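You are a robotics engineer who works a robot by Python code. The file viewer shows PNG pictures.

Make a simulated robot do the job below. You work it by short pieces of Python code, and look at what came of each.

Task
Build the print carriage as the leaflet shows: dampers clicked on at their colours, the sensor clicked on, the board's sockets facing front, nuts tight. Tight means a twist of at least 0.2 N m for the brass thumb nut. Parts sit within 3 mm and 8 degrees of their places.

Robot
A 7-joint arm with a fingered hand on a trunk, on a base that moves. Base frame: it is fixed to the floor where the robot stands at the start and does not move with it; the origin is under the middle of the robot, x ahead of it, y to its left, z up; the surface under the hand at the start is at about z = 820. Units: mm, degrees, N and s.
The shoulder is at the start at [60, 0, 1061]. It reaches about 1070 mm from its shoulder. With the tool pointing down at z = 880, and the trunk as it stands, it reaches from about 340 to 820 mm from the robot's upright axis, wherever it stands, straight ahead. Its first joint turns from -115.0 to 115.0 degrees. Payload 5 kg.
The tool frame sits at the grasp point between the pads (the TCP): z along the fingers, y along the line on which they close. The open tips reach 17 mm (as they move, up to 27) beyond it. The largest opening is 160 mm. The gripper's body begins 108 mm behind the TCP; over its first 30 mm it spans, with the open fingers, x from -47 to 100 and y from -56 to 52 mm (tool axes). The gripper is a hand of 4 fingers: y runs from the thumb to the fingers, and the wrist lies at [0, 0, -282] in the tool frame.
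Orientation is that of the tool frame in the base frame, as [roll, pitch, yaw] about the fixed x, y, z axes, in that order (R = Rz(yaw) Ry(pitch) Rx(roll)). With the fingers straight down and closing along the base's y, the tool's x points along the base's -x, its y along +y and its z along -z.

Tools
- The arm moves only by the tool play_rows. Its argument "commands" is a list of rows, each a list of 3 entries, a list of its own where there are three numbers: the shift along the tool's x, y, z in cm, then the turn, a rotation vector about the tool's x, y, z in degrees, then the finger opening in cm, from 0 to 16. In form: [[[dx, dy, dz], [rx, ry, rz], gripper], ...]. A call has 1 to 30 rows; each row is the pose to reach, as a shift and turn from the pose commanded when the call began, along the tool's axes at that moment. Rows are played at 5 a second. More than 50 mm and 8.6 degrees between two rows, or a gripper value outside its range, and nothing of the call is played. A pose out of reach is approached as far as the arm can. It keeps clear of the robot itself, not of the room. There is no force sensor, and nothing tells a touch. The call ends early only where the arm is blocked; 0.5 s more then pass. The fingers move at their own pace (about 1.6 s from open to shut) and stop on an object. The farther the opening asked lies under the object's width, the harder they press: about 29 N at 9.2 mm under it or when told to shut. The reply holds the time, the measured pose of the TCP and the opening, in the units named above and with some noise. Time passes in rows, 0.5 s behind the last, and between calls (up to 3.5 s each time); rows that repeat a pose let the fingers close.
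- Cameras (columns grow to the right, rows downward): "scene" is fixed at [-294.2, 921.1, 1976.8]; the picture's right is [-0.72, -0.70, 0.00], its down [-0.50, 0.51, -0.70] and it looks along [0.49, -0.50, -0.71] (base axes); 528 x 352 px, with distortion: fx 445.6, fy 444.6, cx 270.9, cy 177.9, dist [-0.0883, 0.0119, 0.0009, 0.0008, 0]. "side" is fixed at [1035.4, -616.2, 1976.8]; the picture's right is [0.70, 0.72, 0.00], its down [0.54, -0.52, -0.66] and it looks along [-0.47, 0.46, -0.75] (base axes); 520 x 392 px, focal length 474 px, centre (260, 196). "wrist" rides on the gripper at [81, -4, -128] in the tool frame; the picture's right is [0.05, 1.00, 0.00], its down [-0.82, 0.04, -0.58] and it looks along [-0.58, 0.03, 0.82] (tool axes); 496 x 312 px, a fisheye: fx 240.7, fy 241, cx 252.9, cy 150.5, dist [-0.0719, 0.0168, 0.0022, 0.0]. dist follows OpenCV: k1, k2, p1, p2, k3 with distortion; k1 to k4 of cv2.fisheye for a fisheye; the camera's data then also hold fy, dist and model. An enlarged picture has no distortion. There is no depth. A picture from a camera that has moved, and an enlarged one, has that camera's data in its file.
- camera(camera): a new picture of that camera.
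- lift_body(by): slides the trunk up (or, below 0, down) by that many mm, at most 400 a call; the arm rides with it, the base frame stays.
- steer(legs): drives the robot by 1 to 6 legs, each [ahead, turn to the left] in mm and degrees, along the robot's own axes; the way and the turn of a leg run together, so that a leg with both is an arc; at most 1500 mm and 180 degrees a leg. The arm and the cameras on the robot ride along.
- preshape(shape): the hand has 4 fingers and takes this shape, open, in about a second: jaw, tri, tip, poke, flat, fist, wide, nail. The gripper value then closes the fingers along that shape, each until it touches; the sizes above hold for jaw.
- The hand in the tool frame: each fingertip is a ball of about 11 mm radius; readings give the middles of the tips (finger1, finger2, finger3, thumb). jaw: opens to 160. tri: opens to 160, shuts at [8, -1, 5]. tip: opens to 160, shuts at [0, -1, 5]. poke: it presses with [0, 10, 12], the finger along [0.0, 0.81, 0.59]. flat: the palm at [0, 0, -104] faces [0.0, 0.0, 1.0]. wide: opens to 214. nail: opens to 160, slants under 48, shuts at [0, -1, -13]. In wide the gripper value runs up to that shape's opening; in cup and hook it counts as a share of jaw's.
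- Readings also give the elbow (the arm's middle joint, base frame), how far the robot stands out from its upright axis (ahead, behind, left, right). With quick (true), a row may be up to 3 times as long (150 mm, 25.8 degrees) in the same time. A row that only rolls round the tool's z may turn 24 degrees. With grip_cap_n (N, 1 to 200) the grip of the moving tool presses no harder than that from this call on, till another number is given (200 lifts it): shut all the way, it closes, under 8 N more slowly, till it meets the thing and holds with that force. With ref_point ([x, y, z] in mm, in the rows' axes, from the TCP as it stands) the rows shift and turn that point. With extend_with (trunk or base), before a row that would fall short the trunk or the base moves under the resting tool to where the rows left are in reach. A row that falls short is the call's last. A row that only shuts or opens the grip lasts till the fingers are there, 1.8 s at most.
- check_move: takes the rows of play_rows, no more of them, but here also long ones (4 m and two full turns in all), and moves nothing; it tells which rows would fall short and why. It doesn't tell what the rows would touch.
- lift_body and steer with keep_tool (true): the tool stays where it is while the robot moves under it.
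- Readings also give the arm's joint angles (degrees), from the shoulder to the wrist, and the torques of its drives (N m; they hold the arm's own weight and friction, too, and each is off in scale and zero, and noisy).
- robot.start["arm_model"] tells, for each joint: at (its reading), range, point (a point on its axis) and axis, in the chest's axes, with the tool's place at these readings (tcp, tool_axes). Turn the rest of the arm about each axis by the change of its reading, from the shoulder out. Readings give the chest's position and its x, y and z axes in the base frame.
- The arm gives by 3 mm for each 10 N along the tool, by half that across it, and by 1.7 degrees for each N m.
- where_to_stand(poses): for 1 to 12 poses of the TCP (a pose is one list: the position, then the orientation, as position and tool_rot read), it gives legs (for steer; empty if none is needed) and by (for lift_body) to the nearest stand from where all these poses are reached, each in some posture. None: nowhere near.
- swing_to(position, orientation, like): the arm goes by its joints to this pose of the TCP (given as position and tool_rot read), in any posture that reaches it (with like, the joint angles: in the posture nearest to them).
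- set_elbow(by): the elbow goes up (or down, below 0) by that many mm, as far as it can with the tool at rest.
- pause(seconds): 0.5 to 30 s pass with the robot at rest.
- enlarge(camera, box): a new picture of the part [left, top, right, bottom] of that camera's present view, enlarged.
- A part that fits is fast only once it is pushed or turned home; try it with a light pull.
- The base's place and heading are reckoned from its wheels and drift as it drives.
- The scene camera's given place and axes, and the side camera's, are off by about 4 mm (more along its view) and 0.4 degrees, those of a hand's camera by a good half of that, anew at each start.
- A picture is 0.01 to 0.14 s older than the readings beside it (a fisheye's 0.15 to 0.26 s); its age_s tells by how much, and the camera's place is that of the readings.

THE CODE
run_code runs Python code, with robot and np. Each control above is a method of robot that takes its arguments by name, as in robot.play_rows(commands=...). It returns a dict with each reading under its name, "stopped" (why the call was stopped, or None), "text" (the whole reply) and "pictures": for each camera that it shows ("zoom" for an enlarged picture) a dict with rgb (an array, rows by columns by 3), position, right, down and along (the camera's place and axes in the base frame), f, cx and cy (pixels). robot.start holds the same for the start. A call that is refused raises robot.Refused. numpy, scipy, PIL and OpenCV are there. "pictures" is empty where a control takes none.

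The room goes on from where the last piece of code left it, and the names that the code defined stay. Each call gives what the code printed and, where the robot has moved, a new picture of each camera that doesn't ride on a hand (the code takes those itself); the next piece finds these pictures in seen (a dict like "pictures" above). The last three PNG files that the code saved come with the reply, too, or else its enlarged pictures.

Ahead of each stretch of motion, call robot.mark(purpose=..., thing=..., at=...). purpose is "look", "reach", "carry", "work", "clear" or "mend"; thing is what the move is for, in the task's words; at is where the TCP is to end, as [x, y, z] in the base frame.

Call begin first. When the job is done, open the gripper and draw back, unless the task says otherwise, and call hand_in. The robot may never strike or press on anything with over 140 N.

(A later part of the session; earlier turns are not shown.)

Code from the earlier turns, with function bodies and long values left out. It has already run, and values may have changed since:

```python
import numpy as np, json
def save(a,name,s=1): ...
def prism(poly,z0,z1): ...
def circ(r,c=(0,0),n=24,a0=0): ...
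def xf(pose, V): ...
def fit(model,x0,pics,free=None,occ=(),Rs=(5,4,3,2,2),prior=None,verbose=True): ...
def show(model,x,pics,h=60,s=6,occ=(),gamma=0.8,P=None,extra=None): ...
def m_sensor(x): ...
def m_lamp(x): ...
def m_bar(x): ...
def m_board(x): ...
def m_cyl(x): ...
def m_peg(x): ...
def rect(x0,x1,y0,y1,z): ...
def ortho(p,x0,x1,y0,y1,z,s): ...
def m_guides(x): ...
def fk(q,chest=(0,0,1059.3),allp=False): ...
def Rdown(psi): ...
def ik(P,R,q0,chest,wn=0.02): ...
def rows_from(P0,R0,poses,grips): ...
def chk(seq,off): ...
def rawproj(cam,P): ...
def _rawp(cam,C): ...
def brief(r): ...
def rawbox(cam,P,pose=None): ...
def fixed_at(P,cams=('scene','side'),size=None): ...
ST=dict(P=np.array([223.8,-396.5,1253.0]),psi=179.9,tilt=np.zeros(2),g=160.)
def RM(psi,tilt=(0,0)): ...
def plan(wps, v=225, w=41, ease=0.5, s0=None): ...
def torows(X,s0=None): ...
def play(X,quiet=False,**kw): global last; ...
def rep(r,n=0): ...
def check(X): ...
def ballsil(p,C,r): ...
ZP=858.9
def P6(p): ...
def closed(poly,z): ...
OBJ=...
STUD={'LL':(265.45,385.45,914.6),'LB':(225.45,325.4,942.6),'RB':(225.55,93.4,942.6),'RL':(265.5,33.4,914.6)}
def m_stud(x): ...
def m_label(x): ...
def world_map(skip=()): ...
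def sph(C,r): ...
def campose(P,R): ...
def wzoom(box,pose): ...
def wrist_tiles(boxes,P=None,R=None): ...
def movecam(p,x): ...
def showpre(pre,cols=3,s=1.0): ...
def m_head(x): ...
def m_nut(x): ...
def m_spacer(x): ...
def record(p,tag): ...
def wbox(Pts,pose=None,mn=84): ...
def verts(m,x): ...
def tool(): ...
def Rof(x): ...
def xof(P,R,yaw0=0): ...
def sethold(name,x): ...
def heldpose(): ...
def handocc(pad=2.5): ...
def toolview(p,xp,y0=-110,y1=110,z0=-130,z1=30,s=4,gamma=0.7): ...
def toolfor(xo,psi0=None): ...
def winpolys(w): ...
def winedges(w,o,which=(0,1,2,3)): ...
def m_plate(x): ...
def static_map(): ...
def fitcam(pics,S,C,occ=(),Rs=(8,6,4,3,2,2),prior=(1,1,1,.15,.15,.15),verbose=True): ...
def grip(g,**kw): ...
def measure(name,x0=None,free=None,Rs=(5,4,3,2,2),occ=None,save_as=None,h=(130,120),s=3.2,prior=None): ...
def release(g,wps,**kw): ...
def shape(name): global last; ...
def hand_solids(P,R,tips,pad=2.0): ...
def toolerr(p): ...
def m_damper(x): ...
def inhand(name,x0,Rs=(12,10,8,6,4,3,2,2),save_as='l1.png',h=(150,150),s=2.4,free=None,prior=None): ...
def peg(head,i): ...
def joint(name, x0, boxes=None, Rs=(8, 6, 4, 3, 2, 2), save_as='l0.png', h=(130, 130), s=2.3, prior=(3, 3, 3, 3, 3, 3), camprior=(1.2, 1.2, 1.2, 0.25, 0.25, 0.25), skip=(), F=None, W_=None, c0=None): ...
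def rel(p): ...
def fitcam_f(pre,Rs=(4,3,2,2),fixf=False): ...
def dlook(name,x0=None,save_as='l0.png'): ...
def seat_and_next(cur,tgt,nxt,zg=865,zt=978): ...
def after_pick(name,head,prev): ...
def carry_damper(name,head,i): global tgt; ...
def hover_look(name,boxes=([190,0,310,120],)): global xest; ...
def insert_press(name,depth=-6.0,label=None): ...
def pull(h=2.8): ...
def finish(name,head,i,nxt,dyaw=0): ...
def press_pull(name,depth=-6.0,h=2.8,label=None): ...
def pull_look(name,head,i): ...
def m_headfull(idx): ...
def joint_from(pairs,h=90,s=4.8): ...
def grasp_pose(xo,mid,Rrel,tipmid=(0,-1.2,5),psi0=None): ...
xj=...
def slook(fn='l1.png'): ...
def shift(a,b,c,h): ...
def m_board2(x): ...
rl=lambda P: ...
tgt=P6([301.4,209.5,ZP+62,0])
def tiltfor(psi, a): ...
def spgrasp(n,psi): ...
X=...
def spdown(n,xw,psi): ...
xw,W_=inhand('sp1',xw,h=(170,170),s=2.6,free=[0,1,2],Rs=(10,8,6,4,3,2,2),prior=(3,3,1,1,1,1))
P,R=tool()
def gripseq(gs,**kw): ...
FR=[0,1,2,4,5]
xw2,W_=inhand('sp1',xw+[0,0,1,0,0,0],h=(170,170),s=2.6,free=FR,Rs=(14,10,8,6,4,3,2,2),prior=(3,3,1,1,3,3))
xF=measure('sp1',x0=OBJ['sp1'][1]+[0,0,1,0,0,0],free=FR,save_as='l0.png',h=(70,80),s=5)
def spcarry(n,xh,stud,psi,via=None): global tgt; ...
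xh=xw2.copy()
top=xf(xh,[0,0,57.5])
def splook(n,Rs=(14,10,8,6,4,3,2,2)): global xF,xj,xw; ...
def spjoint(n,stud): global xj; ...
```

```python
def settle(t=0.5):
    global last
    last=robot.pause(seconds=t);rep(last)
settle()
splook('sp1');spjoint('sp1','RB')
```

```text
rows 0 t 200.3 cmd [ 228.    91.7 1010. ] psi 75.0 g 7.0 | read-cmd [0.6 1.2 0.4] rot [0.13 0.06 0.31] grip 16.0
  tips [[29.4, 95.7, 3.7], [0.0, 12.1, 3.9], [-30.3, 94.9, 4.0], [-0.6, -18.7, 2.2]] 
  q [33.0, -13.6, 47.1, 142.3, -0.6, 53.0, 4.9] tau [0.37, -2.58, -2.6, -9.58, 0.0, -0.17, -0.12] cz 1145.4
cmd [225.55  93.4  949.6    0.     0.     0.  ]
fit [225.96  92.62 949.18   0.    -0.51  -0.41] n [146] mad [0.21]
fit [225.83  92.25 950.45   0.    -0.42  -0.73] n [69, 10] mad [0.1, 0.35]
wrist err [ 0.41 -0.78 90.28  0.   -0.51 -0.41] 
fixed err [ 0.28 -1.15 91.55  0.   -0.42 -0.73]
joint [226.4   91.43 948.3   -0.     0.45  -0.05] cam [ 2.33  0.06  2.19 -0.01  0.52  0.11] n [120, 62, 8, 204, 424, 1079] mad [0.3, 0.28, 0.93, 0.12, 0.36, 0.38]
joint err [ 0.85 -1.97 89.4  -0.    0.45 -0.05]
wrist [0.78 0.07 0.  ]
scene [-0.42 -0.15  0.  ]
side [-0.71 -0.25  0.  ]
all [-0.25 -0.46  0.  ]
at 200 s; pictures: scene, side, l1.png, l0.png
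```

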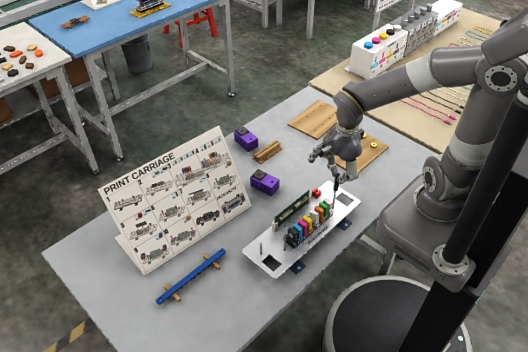

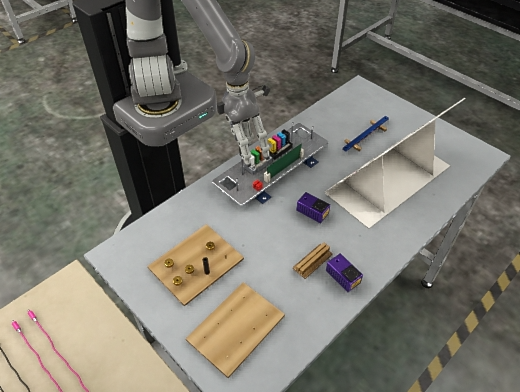

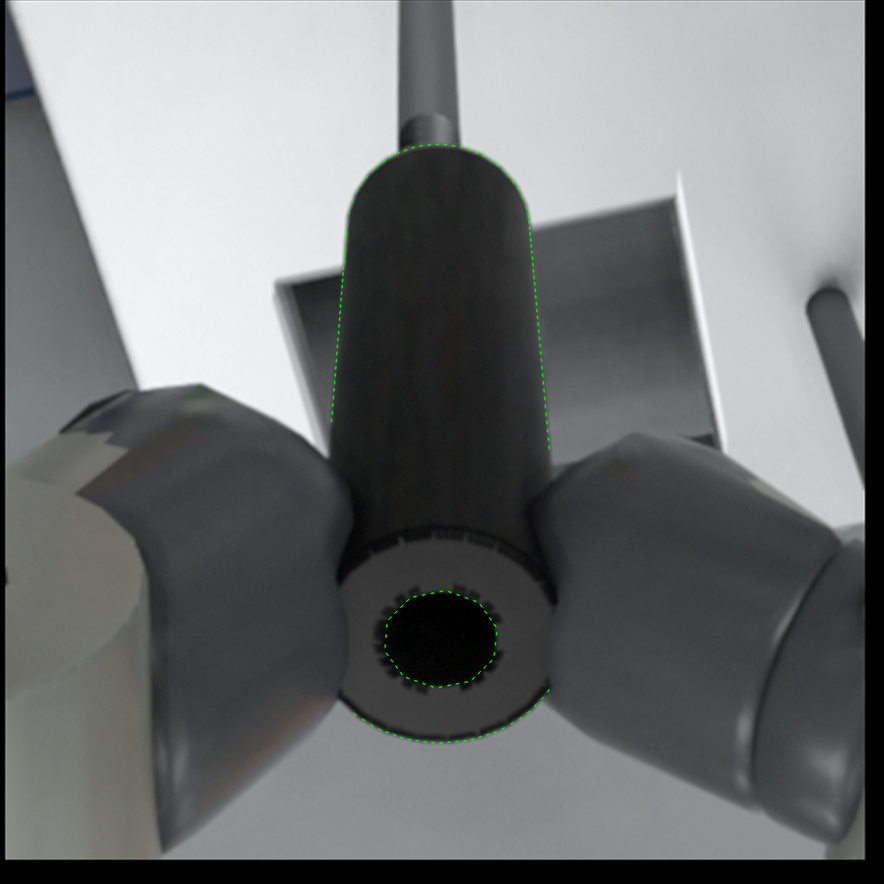

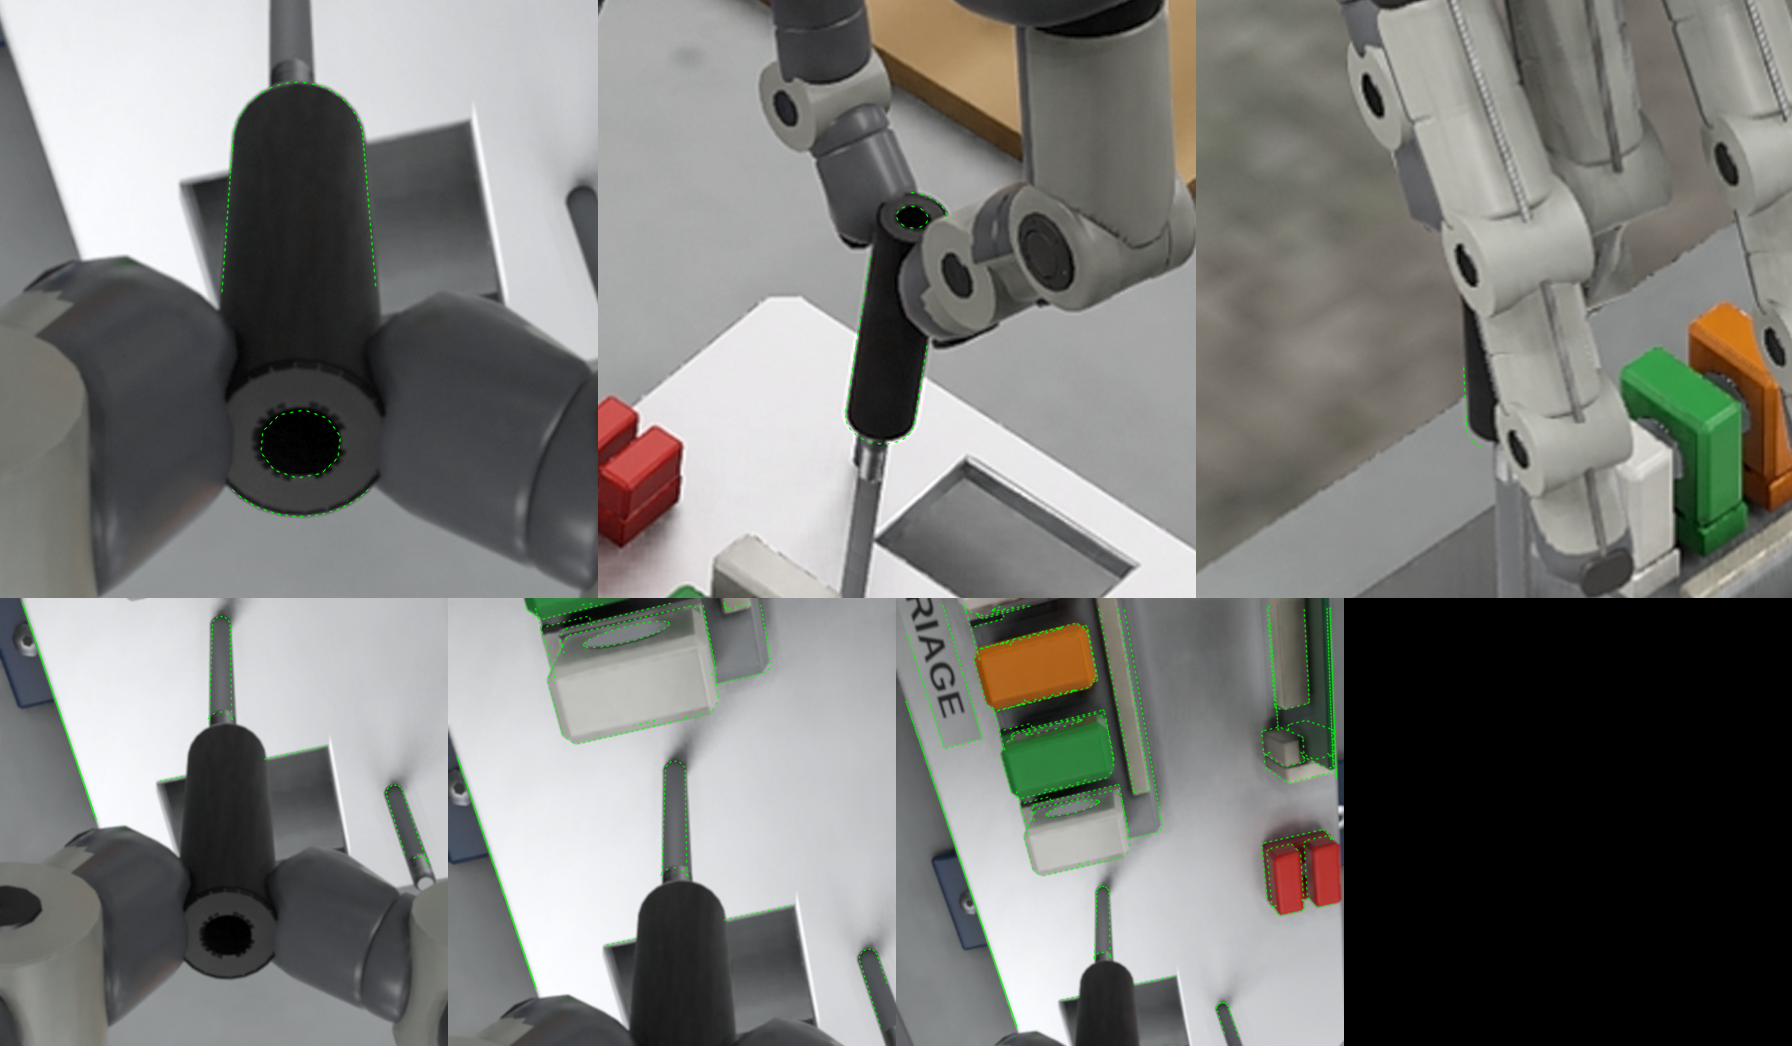

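```python
def spstart(n,xe):
    sethold(n,xe);h=942.6-ZP
    X=plan([dict(toolfor(tgt+[0,0,h+2.5,0,0,0]),v=20,r=1.2),dict(toolfor(tgt+[0,0,h-6,0,0,0]),v=20)],ease=0.2)
    X=np.vstack([X,X[-1:]])
    if check(X): play(X)
spstart('sp1',tgt+[0.4,-1.0,91.3,0,-0.3,-0.5])
splook('sp1',Rs=(8,6,4,3,2,2))
```

```text
6 every row is in reach
rows 6 t 201.7 cmd [228.1  92.4 996.4] psi 75.0 g 7.0 | read-cmd [-1.2  0.6  0.2] rot [0.3  0.15 0.22] grip 16.0
  tips [[29.4, 95.7, 3.7], [0.0, 12.1, 3.9], [-30.3, 94.9, 4.0], [-0.6, -18.7, 2.2]] 
  q [33.6, -11.0, 48.4, 143.2, -1.0, 49.7, 7.3] tau [0.38, -3.9, -2.24, -9.2, 0.0, -0.13, -0.14] cz 1145.4
cmd [225.55  93.4  936.6    0.     0.     0.  ]
fit [225.67  93.85 935.83   0.    -0.15  -0.02] n [149] mad [0.24]
fit [224.97  92.8  936.16   0.    -0.08  -0.35] n [70, 12] mad [0.1, 0.18]
wrist err [ 0.12  0.45 76.93  0.   -0.15 -0.02] 
fixed err [-0.58 -0.6  77.26  0.   -0.08 -0.35]
at 202 s; pictures: scene, side, l1.png, l0.png
```

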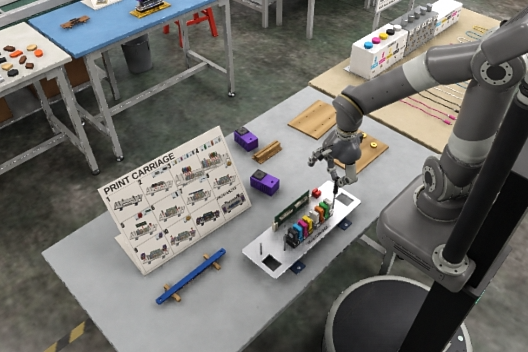

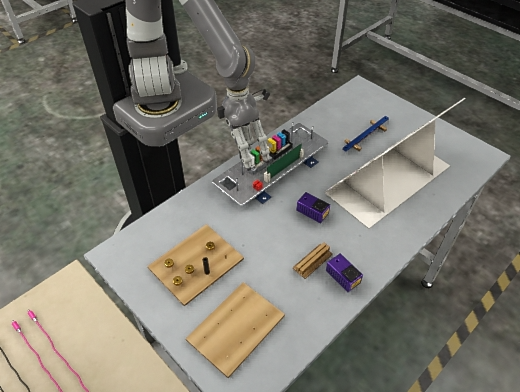

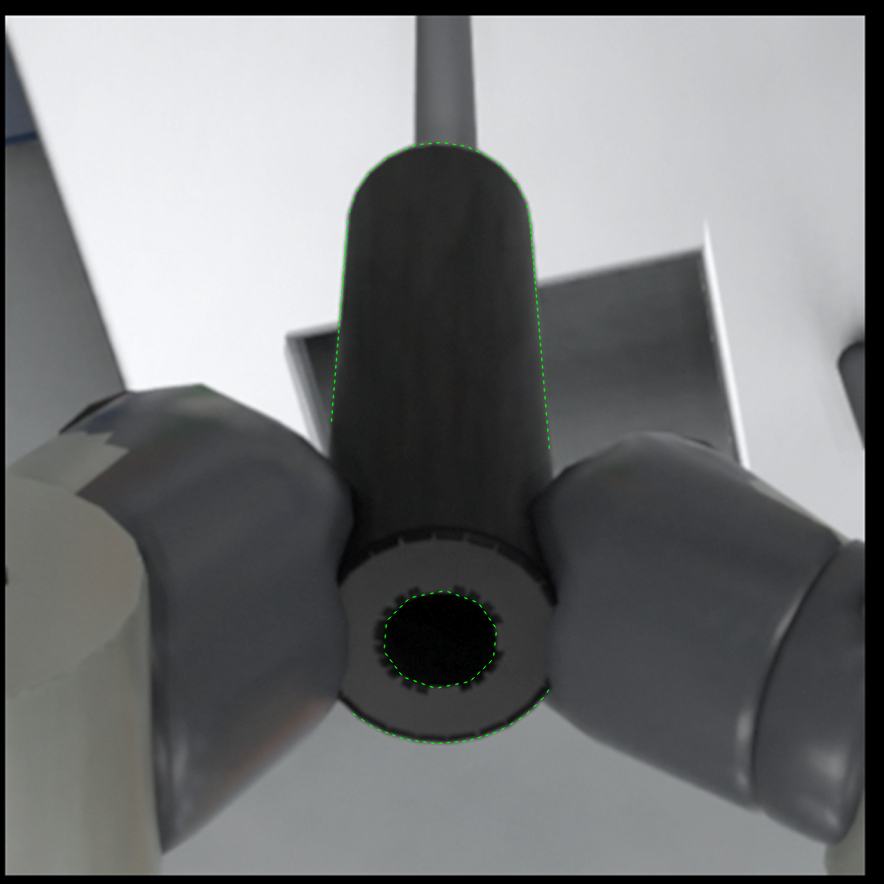

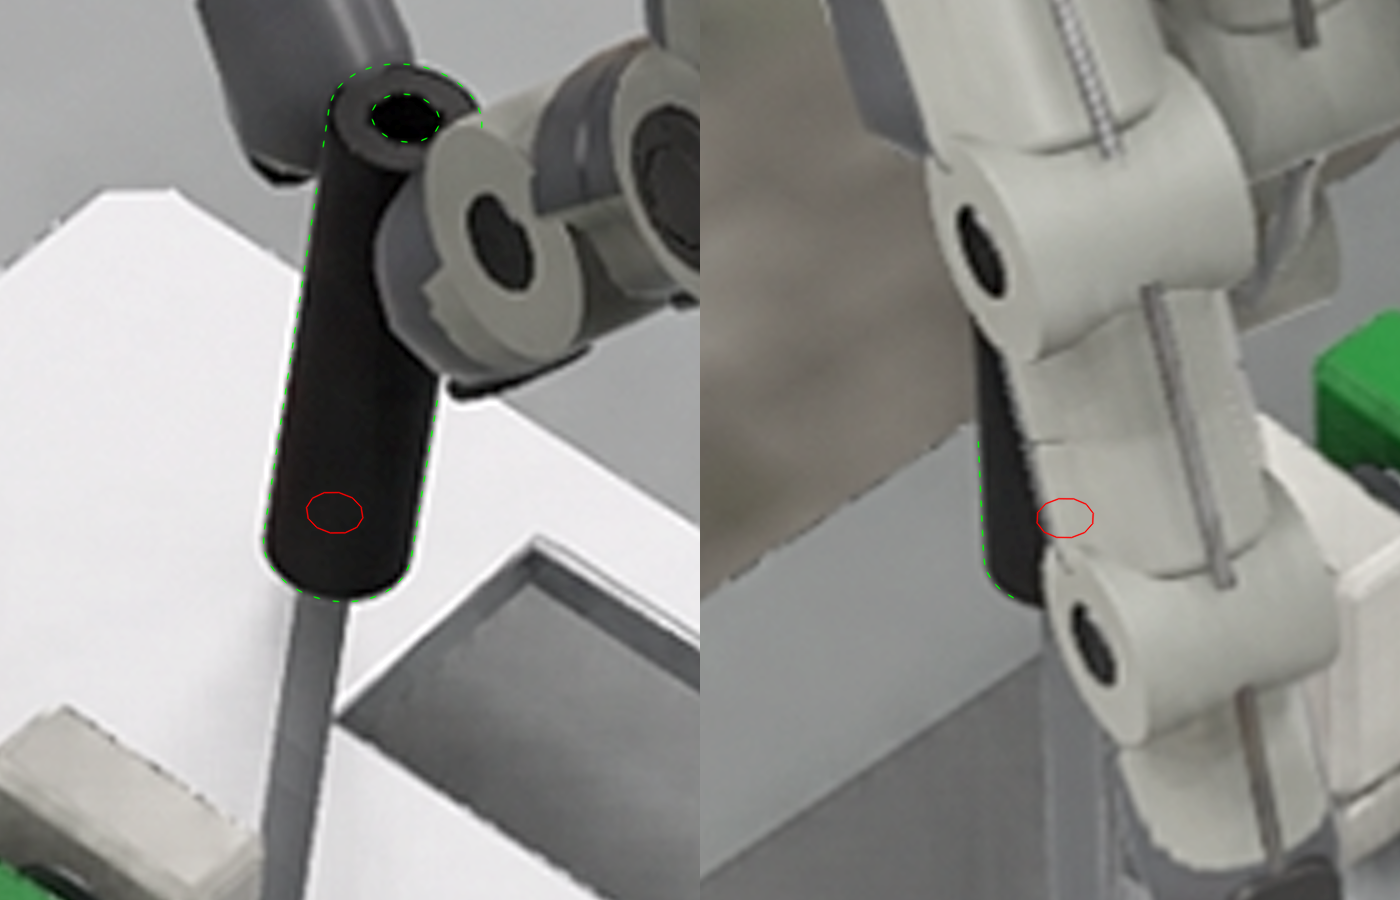

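```python
def spseat(n,xe):
    sethold(n,xe)
    X=plan([dict(toolfor(tgt+[0,0,6,0,0,0]),v=75,r=2),dict(toolfor(tgt+[0,0,0,0,0,0]),v=22)],ease=0.3)
    if check(X): play(X)
xe=heldpose();xe[2]=xF[2];xe[:2]+=[-0.3,-0.2]
spseat('sp1',xe)
```

```text
8 every row is in reach
rows 8 t 203.8 cmd [228.4  92.6 919.1] psi 75.0 g 7.0 | read-cmd [0.2 2.9 1.2] rot [0.3  0.15 0.22] grip 16.0
  tips [[29.4, 95.7, 3.7], [0.0, 12.1, 3.9], [-30.3, 94.9, 4.0], [-0.6, -18.7, 2.2]] 
  q [31.9, 7.3, 51.5, 146.8, -21.1, 31.5, 37.5] tau [-0.11, -7.33, -0.07, -6.55, -0.09, -0.3, -0.1] cz 1145.4
at 204 s; pictures: scene, side
```

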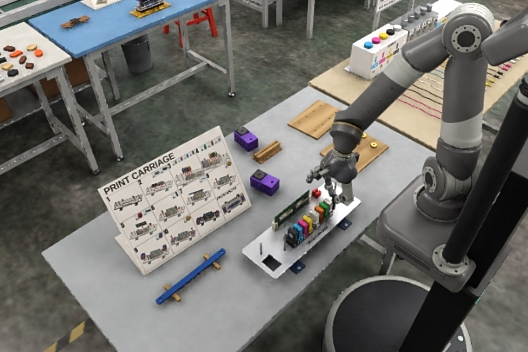

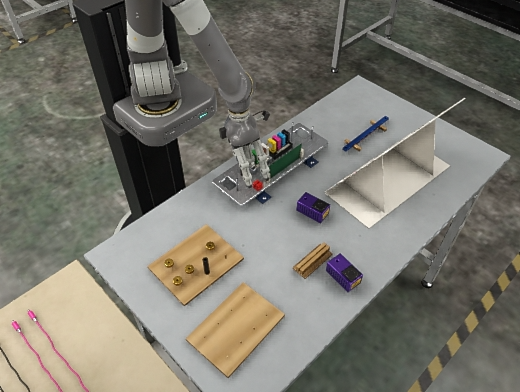

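```python
splook('sp1',Rs=(8,6,4,3,2,2))
```

```text
cmd [225.55  93.4  858.9    0.     0.     0.  ]
fit [225.96  94.21 859.15   0.    -0.32   0.12] n [89] mad [0.08]
fit [225.2   94.22 859.27   0.    -0.09  -0.58] n [45, 3] mad [0.22, 0.09]
wrist err [ 0.41  0.81  0.25  0.   -0.32  0.12] 
fixed err [-0.35  0.82  0.37  0.   -0.09 -0.58]
at 204 s; pictures: l1.png, l0.png
```

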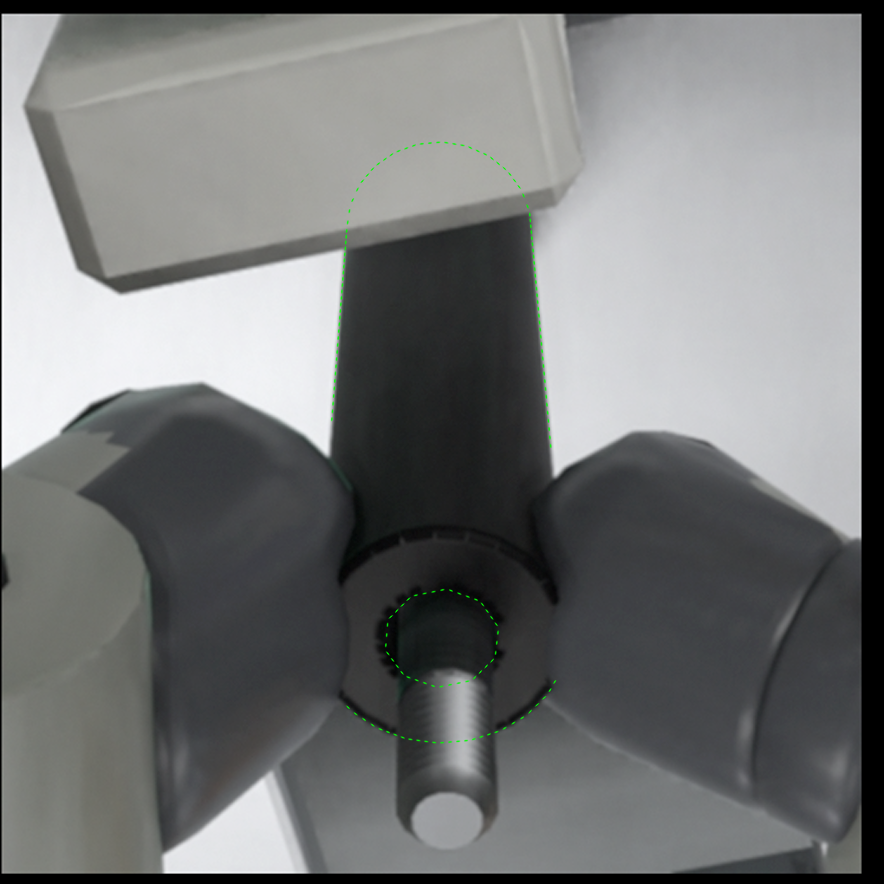

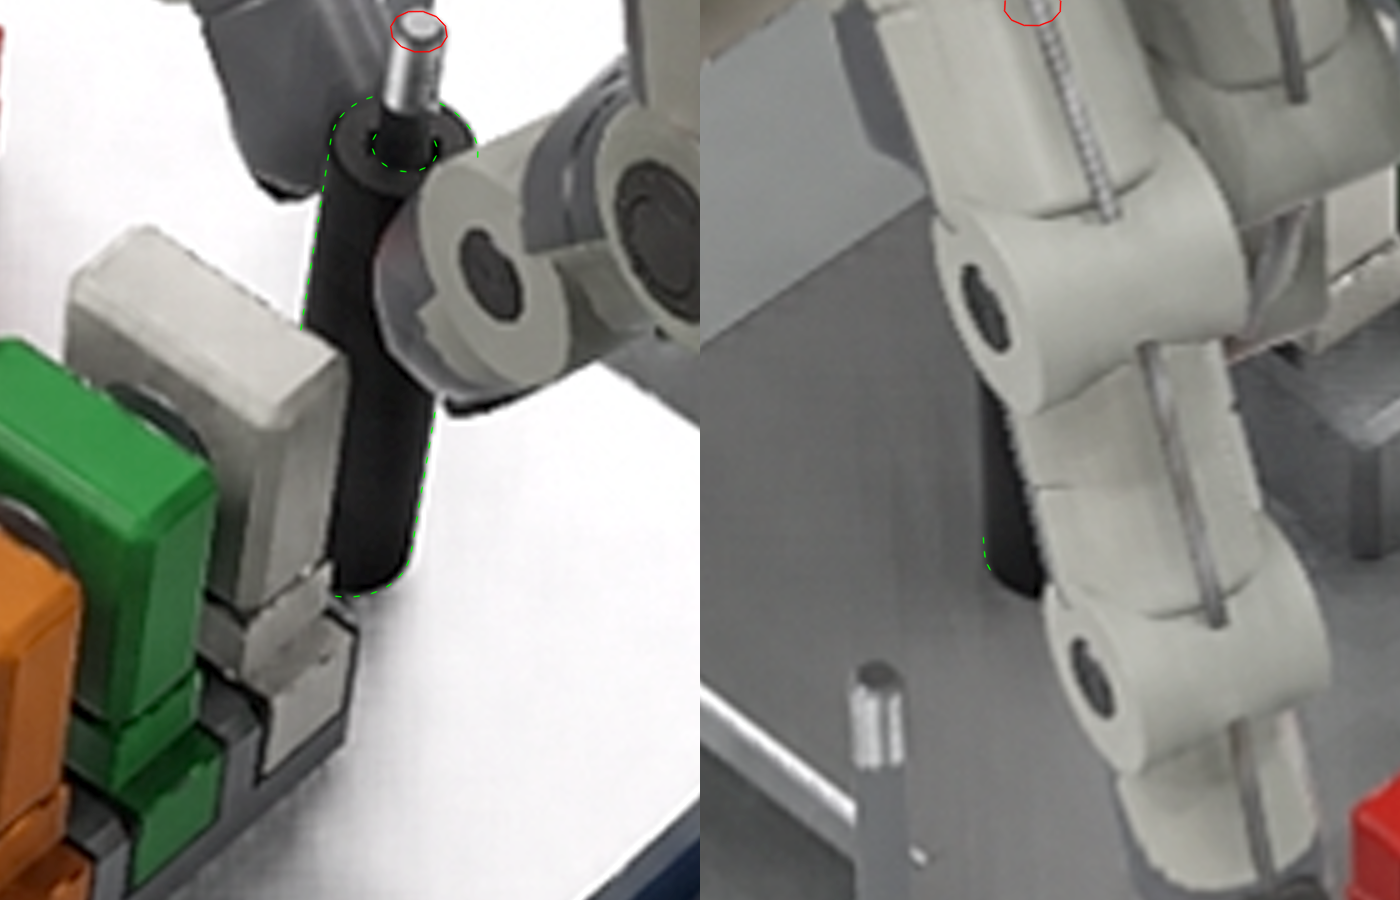

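```python
OBJ['sp1']=(m_spacer,P6([225.5,93.6,ZP,0]))
xa=OBJ['sp2'][1]+[-0.9,0.5,0,0,0,0];psi=105
gs=grasp_pose(xa,(0,0,65.5-8),RM(psi,tiltfor(psi,3.5)),psi0=psi)
P0=ST['P'].copy()
X=release(29,[dict(P=P0+[0,0,35],v=120),dict(P=P0+[0,0,72],r=30),dict(gs,P=gs['P']+[0,0,70],r=(70,45)),dict(P=gs['P']+[0,0,18],v=120,r=2),dict(gs,v=50)],ease=0.4)
X=np.vstack([X,X[-1:]])
print(X.round(1))
if check(X):
    robot.mark(purpose='clear',thing='spacer',at=rl(P0));play(X[:1])
    robot.mark(purpose='reach',thing='spacer',at=rl(gs['P']));play(X[1:])
xw,W_=inhand('sp2',xa,h=(170,170),s=2.6,free=[0,1,2],Rs=(14,10,8,6,4,3,2,2),prior=(3,3,1,1,1,1))
P,R=tool();print('spacer grip point in tool',(R.T@(xw[:3]+[0,0,57.5]-P)).round(2))
```

```text
Traceback (most recent call last):
  File "code155", line 5, in <module>
    X=release(29,[dict(P=P0+[0,0,35],v=120),dict(P=P0+[0,0,72],r=30),dict(gs,P=gs['P']+[0,0,70],r=(70,45)),dict(P=gs['P']+[0,0,18],v=120,r=2),dict(gs,v=50)],ease=0.4)
  File "code43", line 5, in release
    return np.vstack([X0,plan(wps,s0=s0,**kw)])
                         ~~~~^^^^^^^^^^^^^^^^
  File "code24", line 21, in plan
    if i<len(K)-1 and rad[i]>0:
                      ^^^^^^^^
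TypeError: '>' not supported between instances of 'tuple' and 'int'
at 204 s; pictures: none, as the robot has not moved
```

```python
X=release(29,[dict(P=P0+[0,0,35],v=120),dict(P=P0+[0,0,72],r=30),dict(gs,P=gs['P']+[0,0,75],r=50),dict(P=gs['P']+[0,0,18],v=120,r=2),dict(gs,v=50)],ease=0.4)
X=np.vstack([X,X[-1:]])
print(X.round(1))
if check(X):
    robot.mark(purpose='clear',thing='spacer',at=rl(P0));play(X[:1])
    robot.mark(purpose='reach',thing='spacer',at=rl(gs['P']));play(X[1:])
xw,W_=inhand('sp2',xa,h=(170,170),s=2.6,free=[0,1,2],Rs=(14,10,8,6,4,3,2,2),prior=(3,3,1,1,1,1))
P,R=tool();print('spacer grip point in tool',(R.T@(xw[:3]+[0,0,57.5]-P)).round(2))
```

```text
[[ 228.4   92.6  919.1   75.     0.2   -2.1   29. ]
 [ 228.4   92.6  925.    75.     0.2   -2.1   29. ]
 [ 228.4   92.6  942.8   75.     0.2   -2.1   29. ]
 [ 230.    89.9  977.2   75.2    0.2   -2.1   29. ]
 [ 250.7   55.4  988.3   78.5    0.3   -2.2   29. ]
 [ 273.6   17.1  985.5   82.2    0.4   -2.4   29. ]
 [ 296.5  -21.2  982.6   85.9    0.5   -2.5   29. ]
 [ 319.4  -59.5  979.8   89.5    0.6   -2.7   29. ]
 [ 342.3  -97.9  977.    93.2    0.6   -2.9   29. ]
 [ 365.2 -136.2  974.1   96.9    0.7   -3.    29. ]
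 [ 388.1 -174.5  971.3  100.5    0.8   -3.2   29. ]
 [ 408.3 -208.3  963.   103.8    0.9   -3.3   29. ]
 [ 416.1 -221.2  939.8  105.     0.9   -3.4   29. ]
 [ 416.1 -221.2  915.9  105.     0.9   -3.4   29. ]
 [ 416.1 -221.2  902.7  105.     0.9   -3.4   29. ]
 [ 416.1 -221.2  895.3  105.     0.9   -3.4   29. ]
 [ 416.1 -221.2  892.8  105.     0.9   -3.4   29. ]
 [ 416.1 -221.2  892.8  105.     0.9   -3.4   29. ]]
18 every row is in reach
rows 1 t 205.3 cmd [228.4  92.6 919.1] psi 75.0 g 29.0 | read-cmd [0.4 2.9 1. ] rot [0.27 0.06 0.21] grip 28.6
  tips [[29.5, 125.5, -14.9], [0.0, 24.9, 5.6], [-30.1, 123.2, -13.9], [-0.8, -27.2, 3.7]] 
  q [31.9, 7.4, 51.4, 146.8, -21.2, 31.4, 37.6] tau [0.27, -8.33, 0.41, -6.81, -0.1, -0.22, -0.12] cz 1145.4
rows 17 t 208.8 cmd [ 416.1 -221.2  892.8] psi 105.0 g 29.0 | read-cmd [ 0.2 -0.4 -0.6] rot [-0.08  0.29 -0.2 ] grip 28.9
  tips [[29.5, 123.2, -14.0], [0.0, 24.9, 5.6], [-29.5, 125.1, -15.2], [-0.7, -28.4, 4.3]] 
  q [49.8, 34.9, 29.5, 109.6, -34.9, 45.2, -33.9] tau [0.72, -24.22, 3.66, -8.03, 0.1, -0.26, -0.06] cz 1145.4
fit [ 415.04 -221.59  829.37    0.      0.      0.  ] n [207] mad [0.24]
spacer grip point in tool [-0.06 -1.48  5.84]
at 209 s; pictures: scene, side, l1.png
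```

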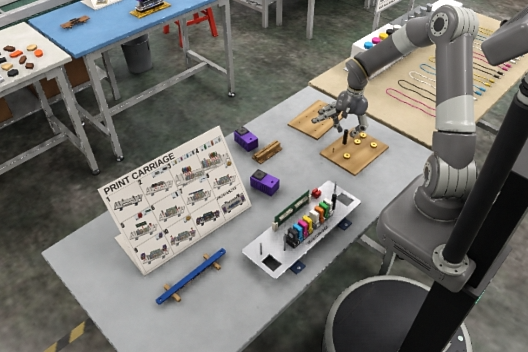

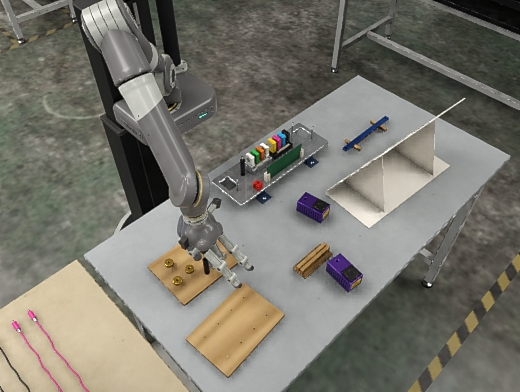

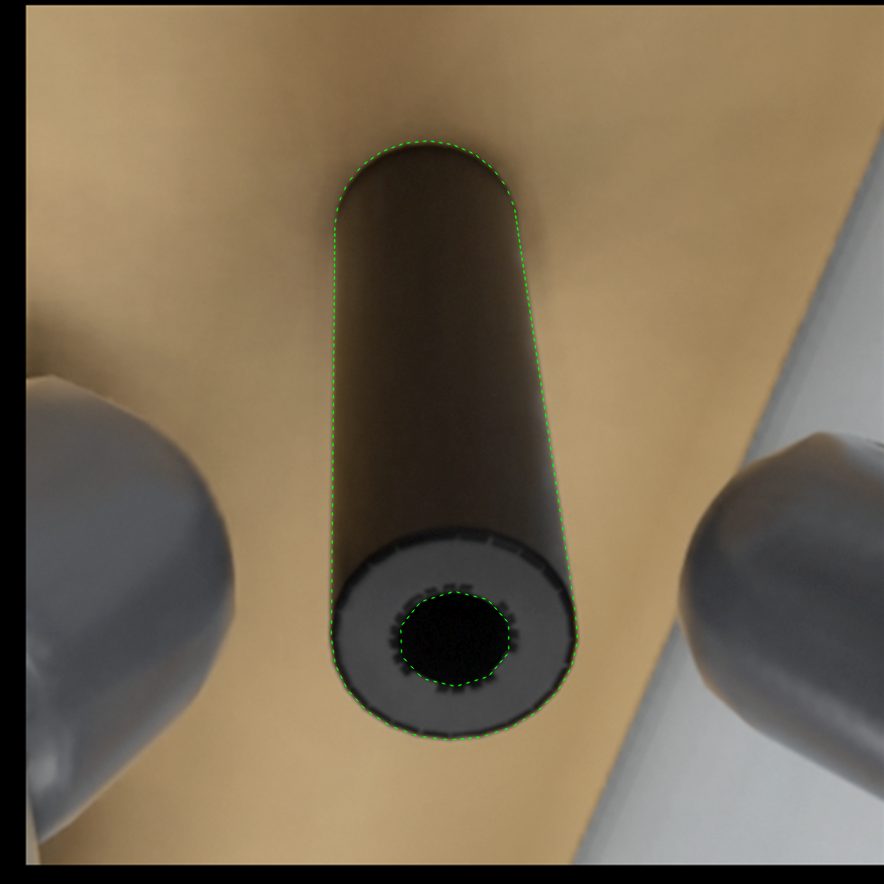

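```python
gripseq([7,7])
xw2,W_=inhand('sp2',xw+[0,0,1.5,0,0,0],h=(170,170),s=2.6,free=FR,Rs=(14,10,8,6,4,3,2,2),prior=(3,3,1,1,3,3),save_as='l2.png')
print((xw2-xw).round(2))
_play=play
def spcarry(n,xh,stud,psi):
    global tgt
    xh=xh.copy();xh[3]=0;sethold(n,xh)
    tgt=P6([STUD[stud][0],STUD[stud][1],ZP,psi-ST['psi']])
    gh=toolfor(tgt+[0,0,942.6+6-ZP,0,0,0]);P0=ST['P'].copy()
    d=gh['P']-P0;d[2]=0;u=d/np.linalg.norm(d)
    X=plan([dict(P=P0+[0,0,22],v=70),dict(P=P0+[0,0,85],r=45),dict(gh,P=gh['P']-u*45+[0,0,22],r=40),dict(gh,v=110)],v=220)
    X=np.vstack([X,X[-1:]]);print(X.round(1))
    if check(X):
        robot.mark(purpose='carry',thing='spacer',at=rl(toolfor(tgt)['P']));play(X)
if abs(xw2[4:6]).max()<4 and abs(xw2[:2]-xw[:2]).max()<2.5:
    spcarry('sp2',xw2,'LB',105)
    splook('sp2')
```

```text
rows 2 t 210.3 cmd [ 416.1 -221.2  892.8] psi 105.0 g 7.0 | read-cmd [ 0.1 -0.2 -0.4] rot [-0.08  0.29 -0.2 ] grip 17.2
  tips [[29.7, 109.4, -3.1], [-0.3, 12.9, 3.9], [-29.3, 106.6, -2.0], [0.8, -17.8, 2.8]] 
  q [49.9, 34.9, 29.5, 109.6, -34.9, 45.2, -33.9] tau [0.23, -23.43, 3.61, -8.16, 0.09, -0.17, -0.12] cz 1145.4
fit [ 416.1  -221.58  833.56    0.      0.25   -1.96] n [156] mad [0.24]
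[ 1.06  0.01  4.19  0.    0.25 -1.96]
[[ 416.1 -221.2  895.4  105.     0.9   -3.4    7. ]
 [ 416.1 -221.2  903.3  105.     0.9   -3.4    7. ]
 [ 416.1 -221.2  918.5  105.     0.9   -3.4    7. ]
 [ 414.2 -215.6  960.2  105.     0.9   -3.4    7. ]
 [ 402.8 -182.6  981.7  105.     0.9   -3.2    7. ]
 [ 389.  -142.5  985.9  105.     0.9   -3.1    7. ]
 [ 375.1 -102.4  990.   105.     0.8   -2.9    7. ]
 [ 361.3  -62.3  994.2  105.     0.8   -2.8    7. ]
 [ 347.5  -22.2  998.3  105.     0.8   -2.6    7. ]
 [ 333.7   17.9 1002.4  105.     0.8   -2.5    7. ]
 [ 319.8   58.  1006.6  105.     0.8   -2.3    7. ]
 [ 306.    98.1 1010.7  105.     0.8   -2.1    7. ]
 [ 292.2  138.2 1014.8  105.     0.7   -2.     7. ]
 [ 278.4  178.3 1019.   105.     0.7   -1.8    7. ]
 [ 264.6  218.4 1023.1  105.     0.7   -1.7    7. ]
 [ 250.9  258.  1026.6  105.     0.7   -1.5    7. ]
 [ 239.9  289.9 1022.8  105.     0.7   -1.4    7. ]
 [ 232.4  311.7 1015.   105.     0.7   -1.4    7. ]
 [ 228.7  322.5 1009.6  105.     0.7   -1.4    7. ]
 [ 227.5  326.  1007.8  105.     0.7   -1.4    7. ]
 [ 227.5  326.  1007.8  105.     0.7   -1.4    7. ]]
21 every row is in reach
rows 21 t 214.7 cmd [ 227.5  326.  1007.8] psi 105.0 g 7.0 | read-cmd [ 0.6 -0.7  1. ] rot [-0.08  0.03 -0.2 ] grip 17.4
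  tips [[30.5, 107.0, -0.8], [-0.3, 12.9, 3.9], [-30.0, 93.6, 5.6], [0.8, -17.8, 2.8]] 
  q [2.6, 17.4, 57.9, 121.2, -36.1, 58.2, 36.8] tau [0.55, -13.54, 3.16, -9.37, -0.02, -0.23, -0.15] cz 1145.6
cmd [225.45 325.4  948.6    0.     0.     0.  ]
fit [225.37 326.05 949.02   0.     0.39   0.16] n [151] mad [0.33]
fit [225.93 324.45 948.28   0.     0.35  -0.16] n [63, 70] mad [0.43, 0.22]
wrist err [-0.08  0.65 90.12  0.    0.39  0.16] 
fixed err [ 0.48 -0.95 89.38  0.    0.35 -0.16]
at 215 s; pictures: scene, side, l2.png, l1.png, l0.png
```

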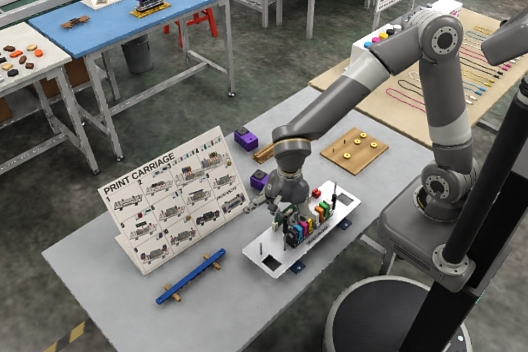

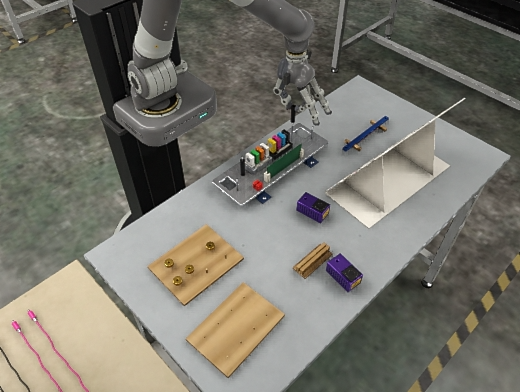

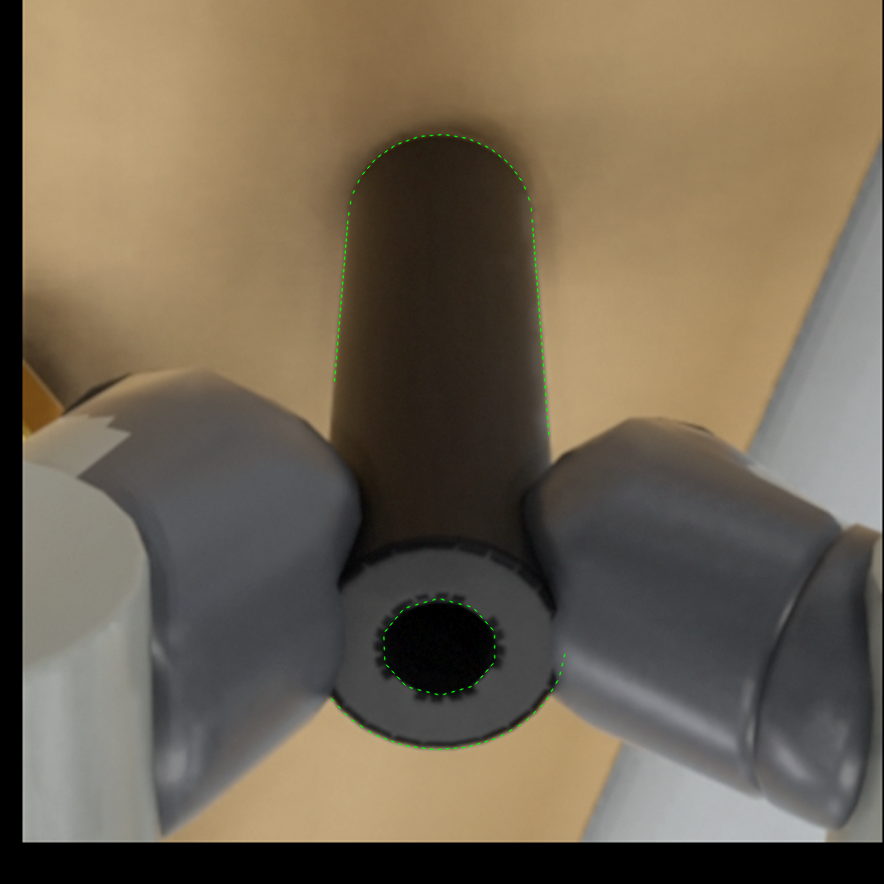

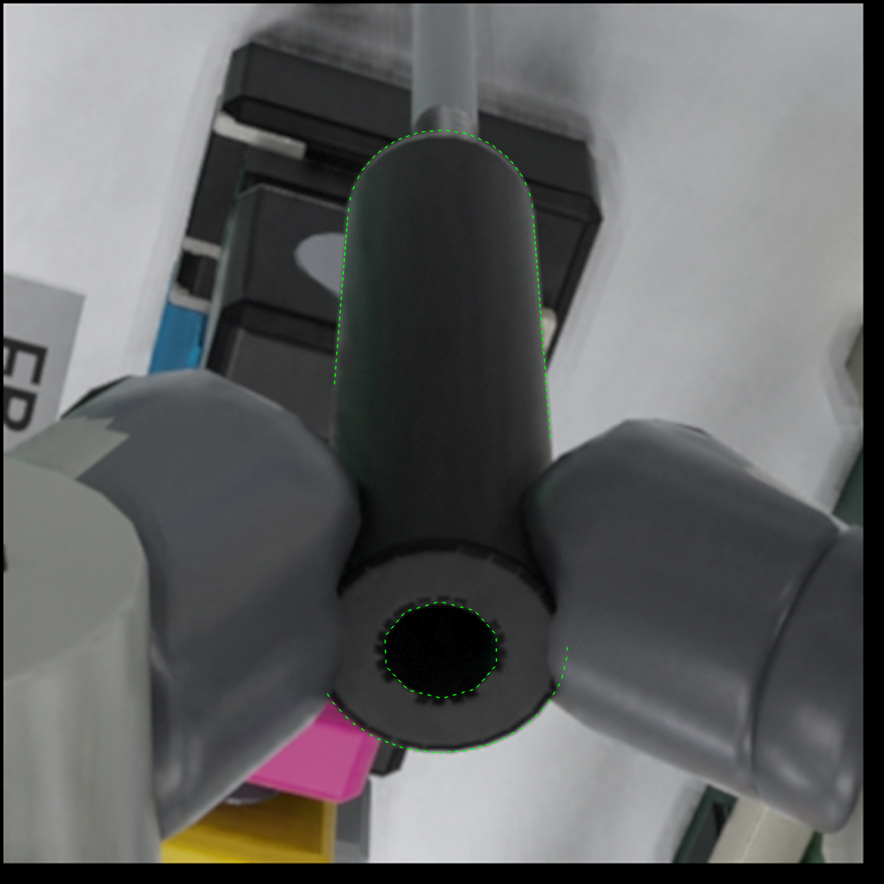

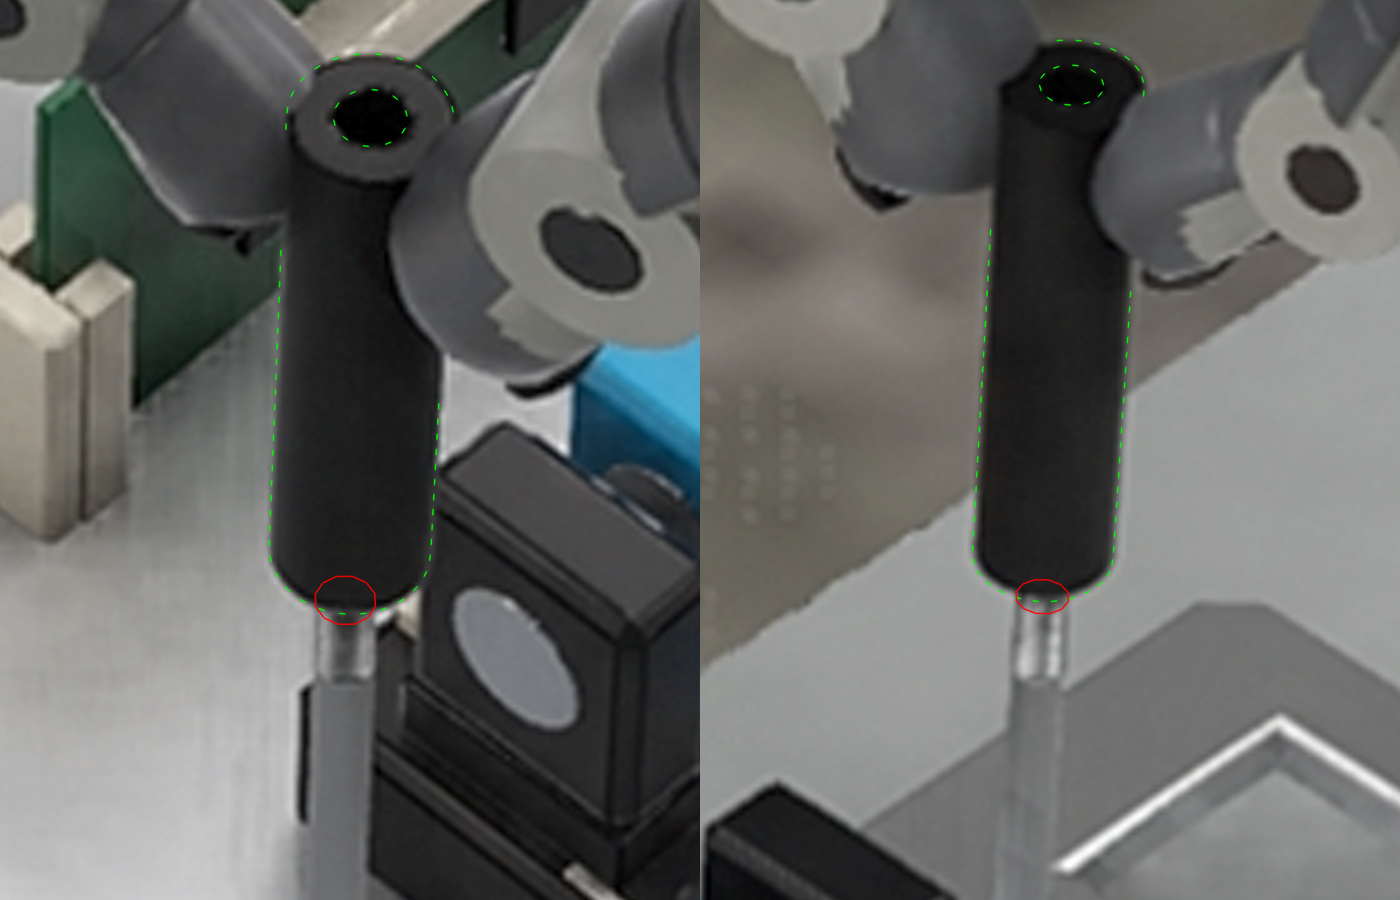

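```python
spstart('sp2',tgt+[0.1,-0.7,89.5,0,0.35,0])
splook('sp2',Rs=(8,6,4,3,2,2))
h=heldpose()
if abs(xF[2]-h[2])<1.5 and abs(xF[:2]-tgt[:2]).max()<1.5:
    xe=h.copy();xe[2]=xF[2]
    spseat('sp2',xe);splook('sp2',Rs=(8,6,4,3,2,2))
```

```text
5 every row is in reach
rows 5 t 216.3 cmd [227.4 327.1 996. ] psi 105.0 g 7.0 | read-cmd [0.3 1.3 1.8] rot [ 0.05  0.07 -0.1 ] grip 17.4
  tips [[30.5, 107.0, -0.8], [-0.3, 12.9, 3.9], [-30.0, 93.6, 5.6], [0.8, -17.8, 2.8]] 
  q [0.8, 19.1, 56.6, 121.4, -37.5, 57.2, 38.7] tau [-0.37, -13.87, 3.01, -9.25, -0.12, -0.13, -0.15] cz 1145.6
cmd [225.45 325.4  936.6   -0.     0.     0.  ]
fit [225.81 325.68 936.42  -0.    -0.55  -0.25] n [153] mad [0.28]
fit [224.93 325.38 937.19  -0.    -0.    -0.16] n [67, 70] mad [0.29, 0.18]
wrist err [ 0.36  0.28 77.52 -0.   -0.55 -0.25] 
fixed err [-0.52 -0.02 78.29 -0.   -0.   -0.16]
8 every row is in reach
rows 8 t 218.1 cmd [227.4 327.1 917.7] psi 105.0 g 7.0 | read-cmd [-0.3  1.4  1.3] rot [ 0.    0.27 -0.2 ] grip 17.4
  tips [[30.5, 107.0, -0.8], [-0.3, 12.9, 3.9], [-30.0, 93.6, 5.6], [0.8, -17.8, 2.8]] 
  q [-6.7, 28.1, 48.9, 124.2, -46.7, 47.3, 51.6] tau [0.56, -17.6, 4.64, -7.05, -0.04, -0.2, -0.11] cz 1145.5
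cmd [225.45 325.4  858.9   -0.     0.     0.  ]
fit [225.09 326.64 861.77  -0.    -1.53  -0.36] n [136] mad [0.32]
fit [224.72 325.43 859.25  -0.    -0.12   0.46] n [56, 36] mad [0.19, 0.2]
wrist err [-0.36  1.24  2.87 -0.   -1.53 -0.36] 
fixed err [-0.73  0.03  0.35 -0.   -0.12  0.46]
at 218 s; pictures: scene, side, l1.png, l0.png
```

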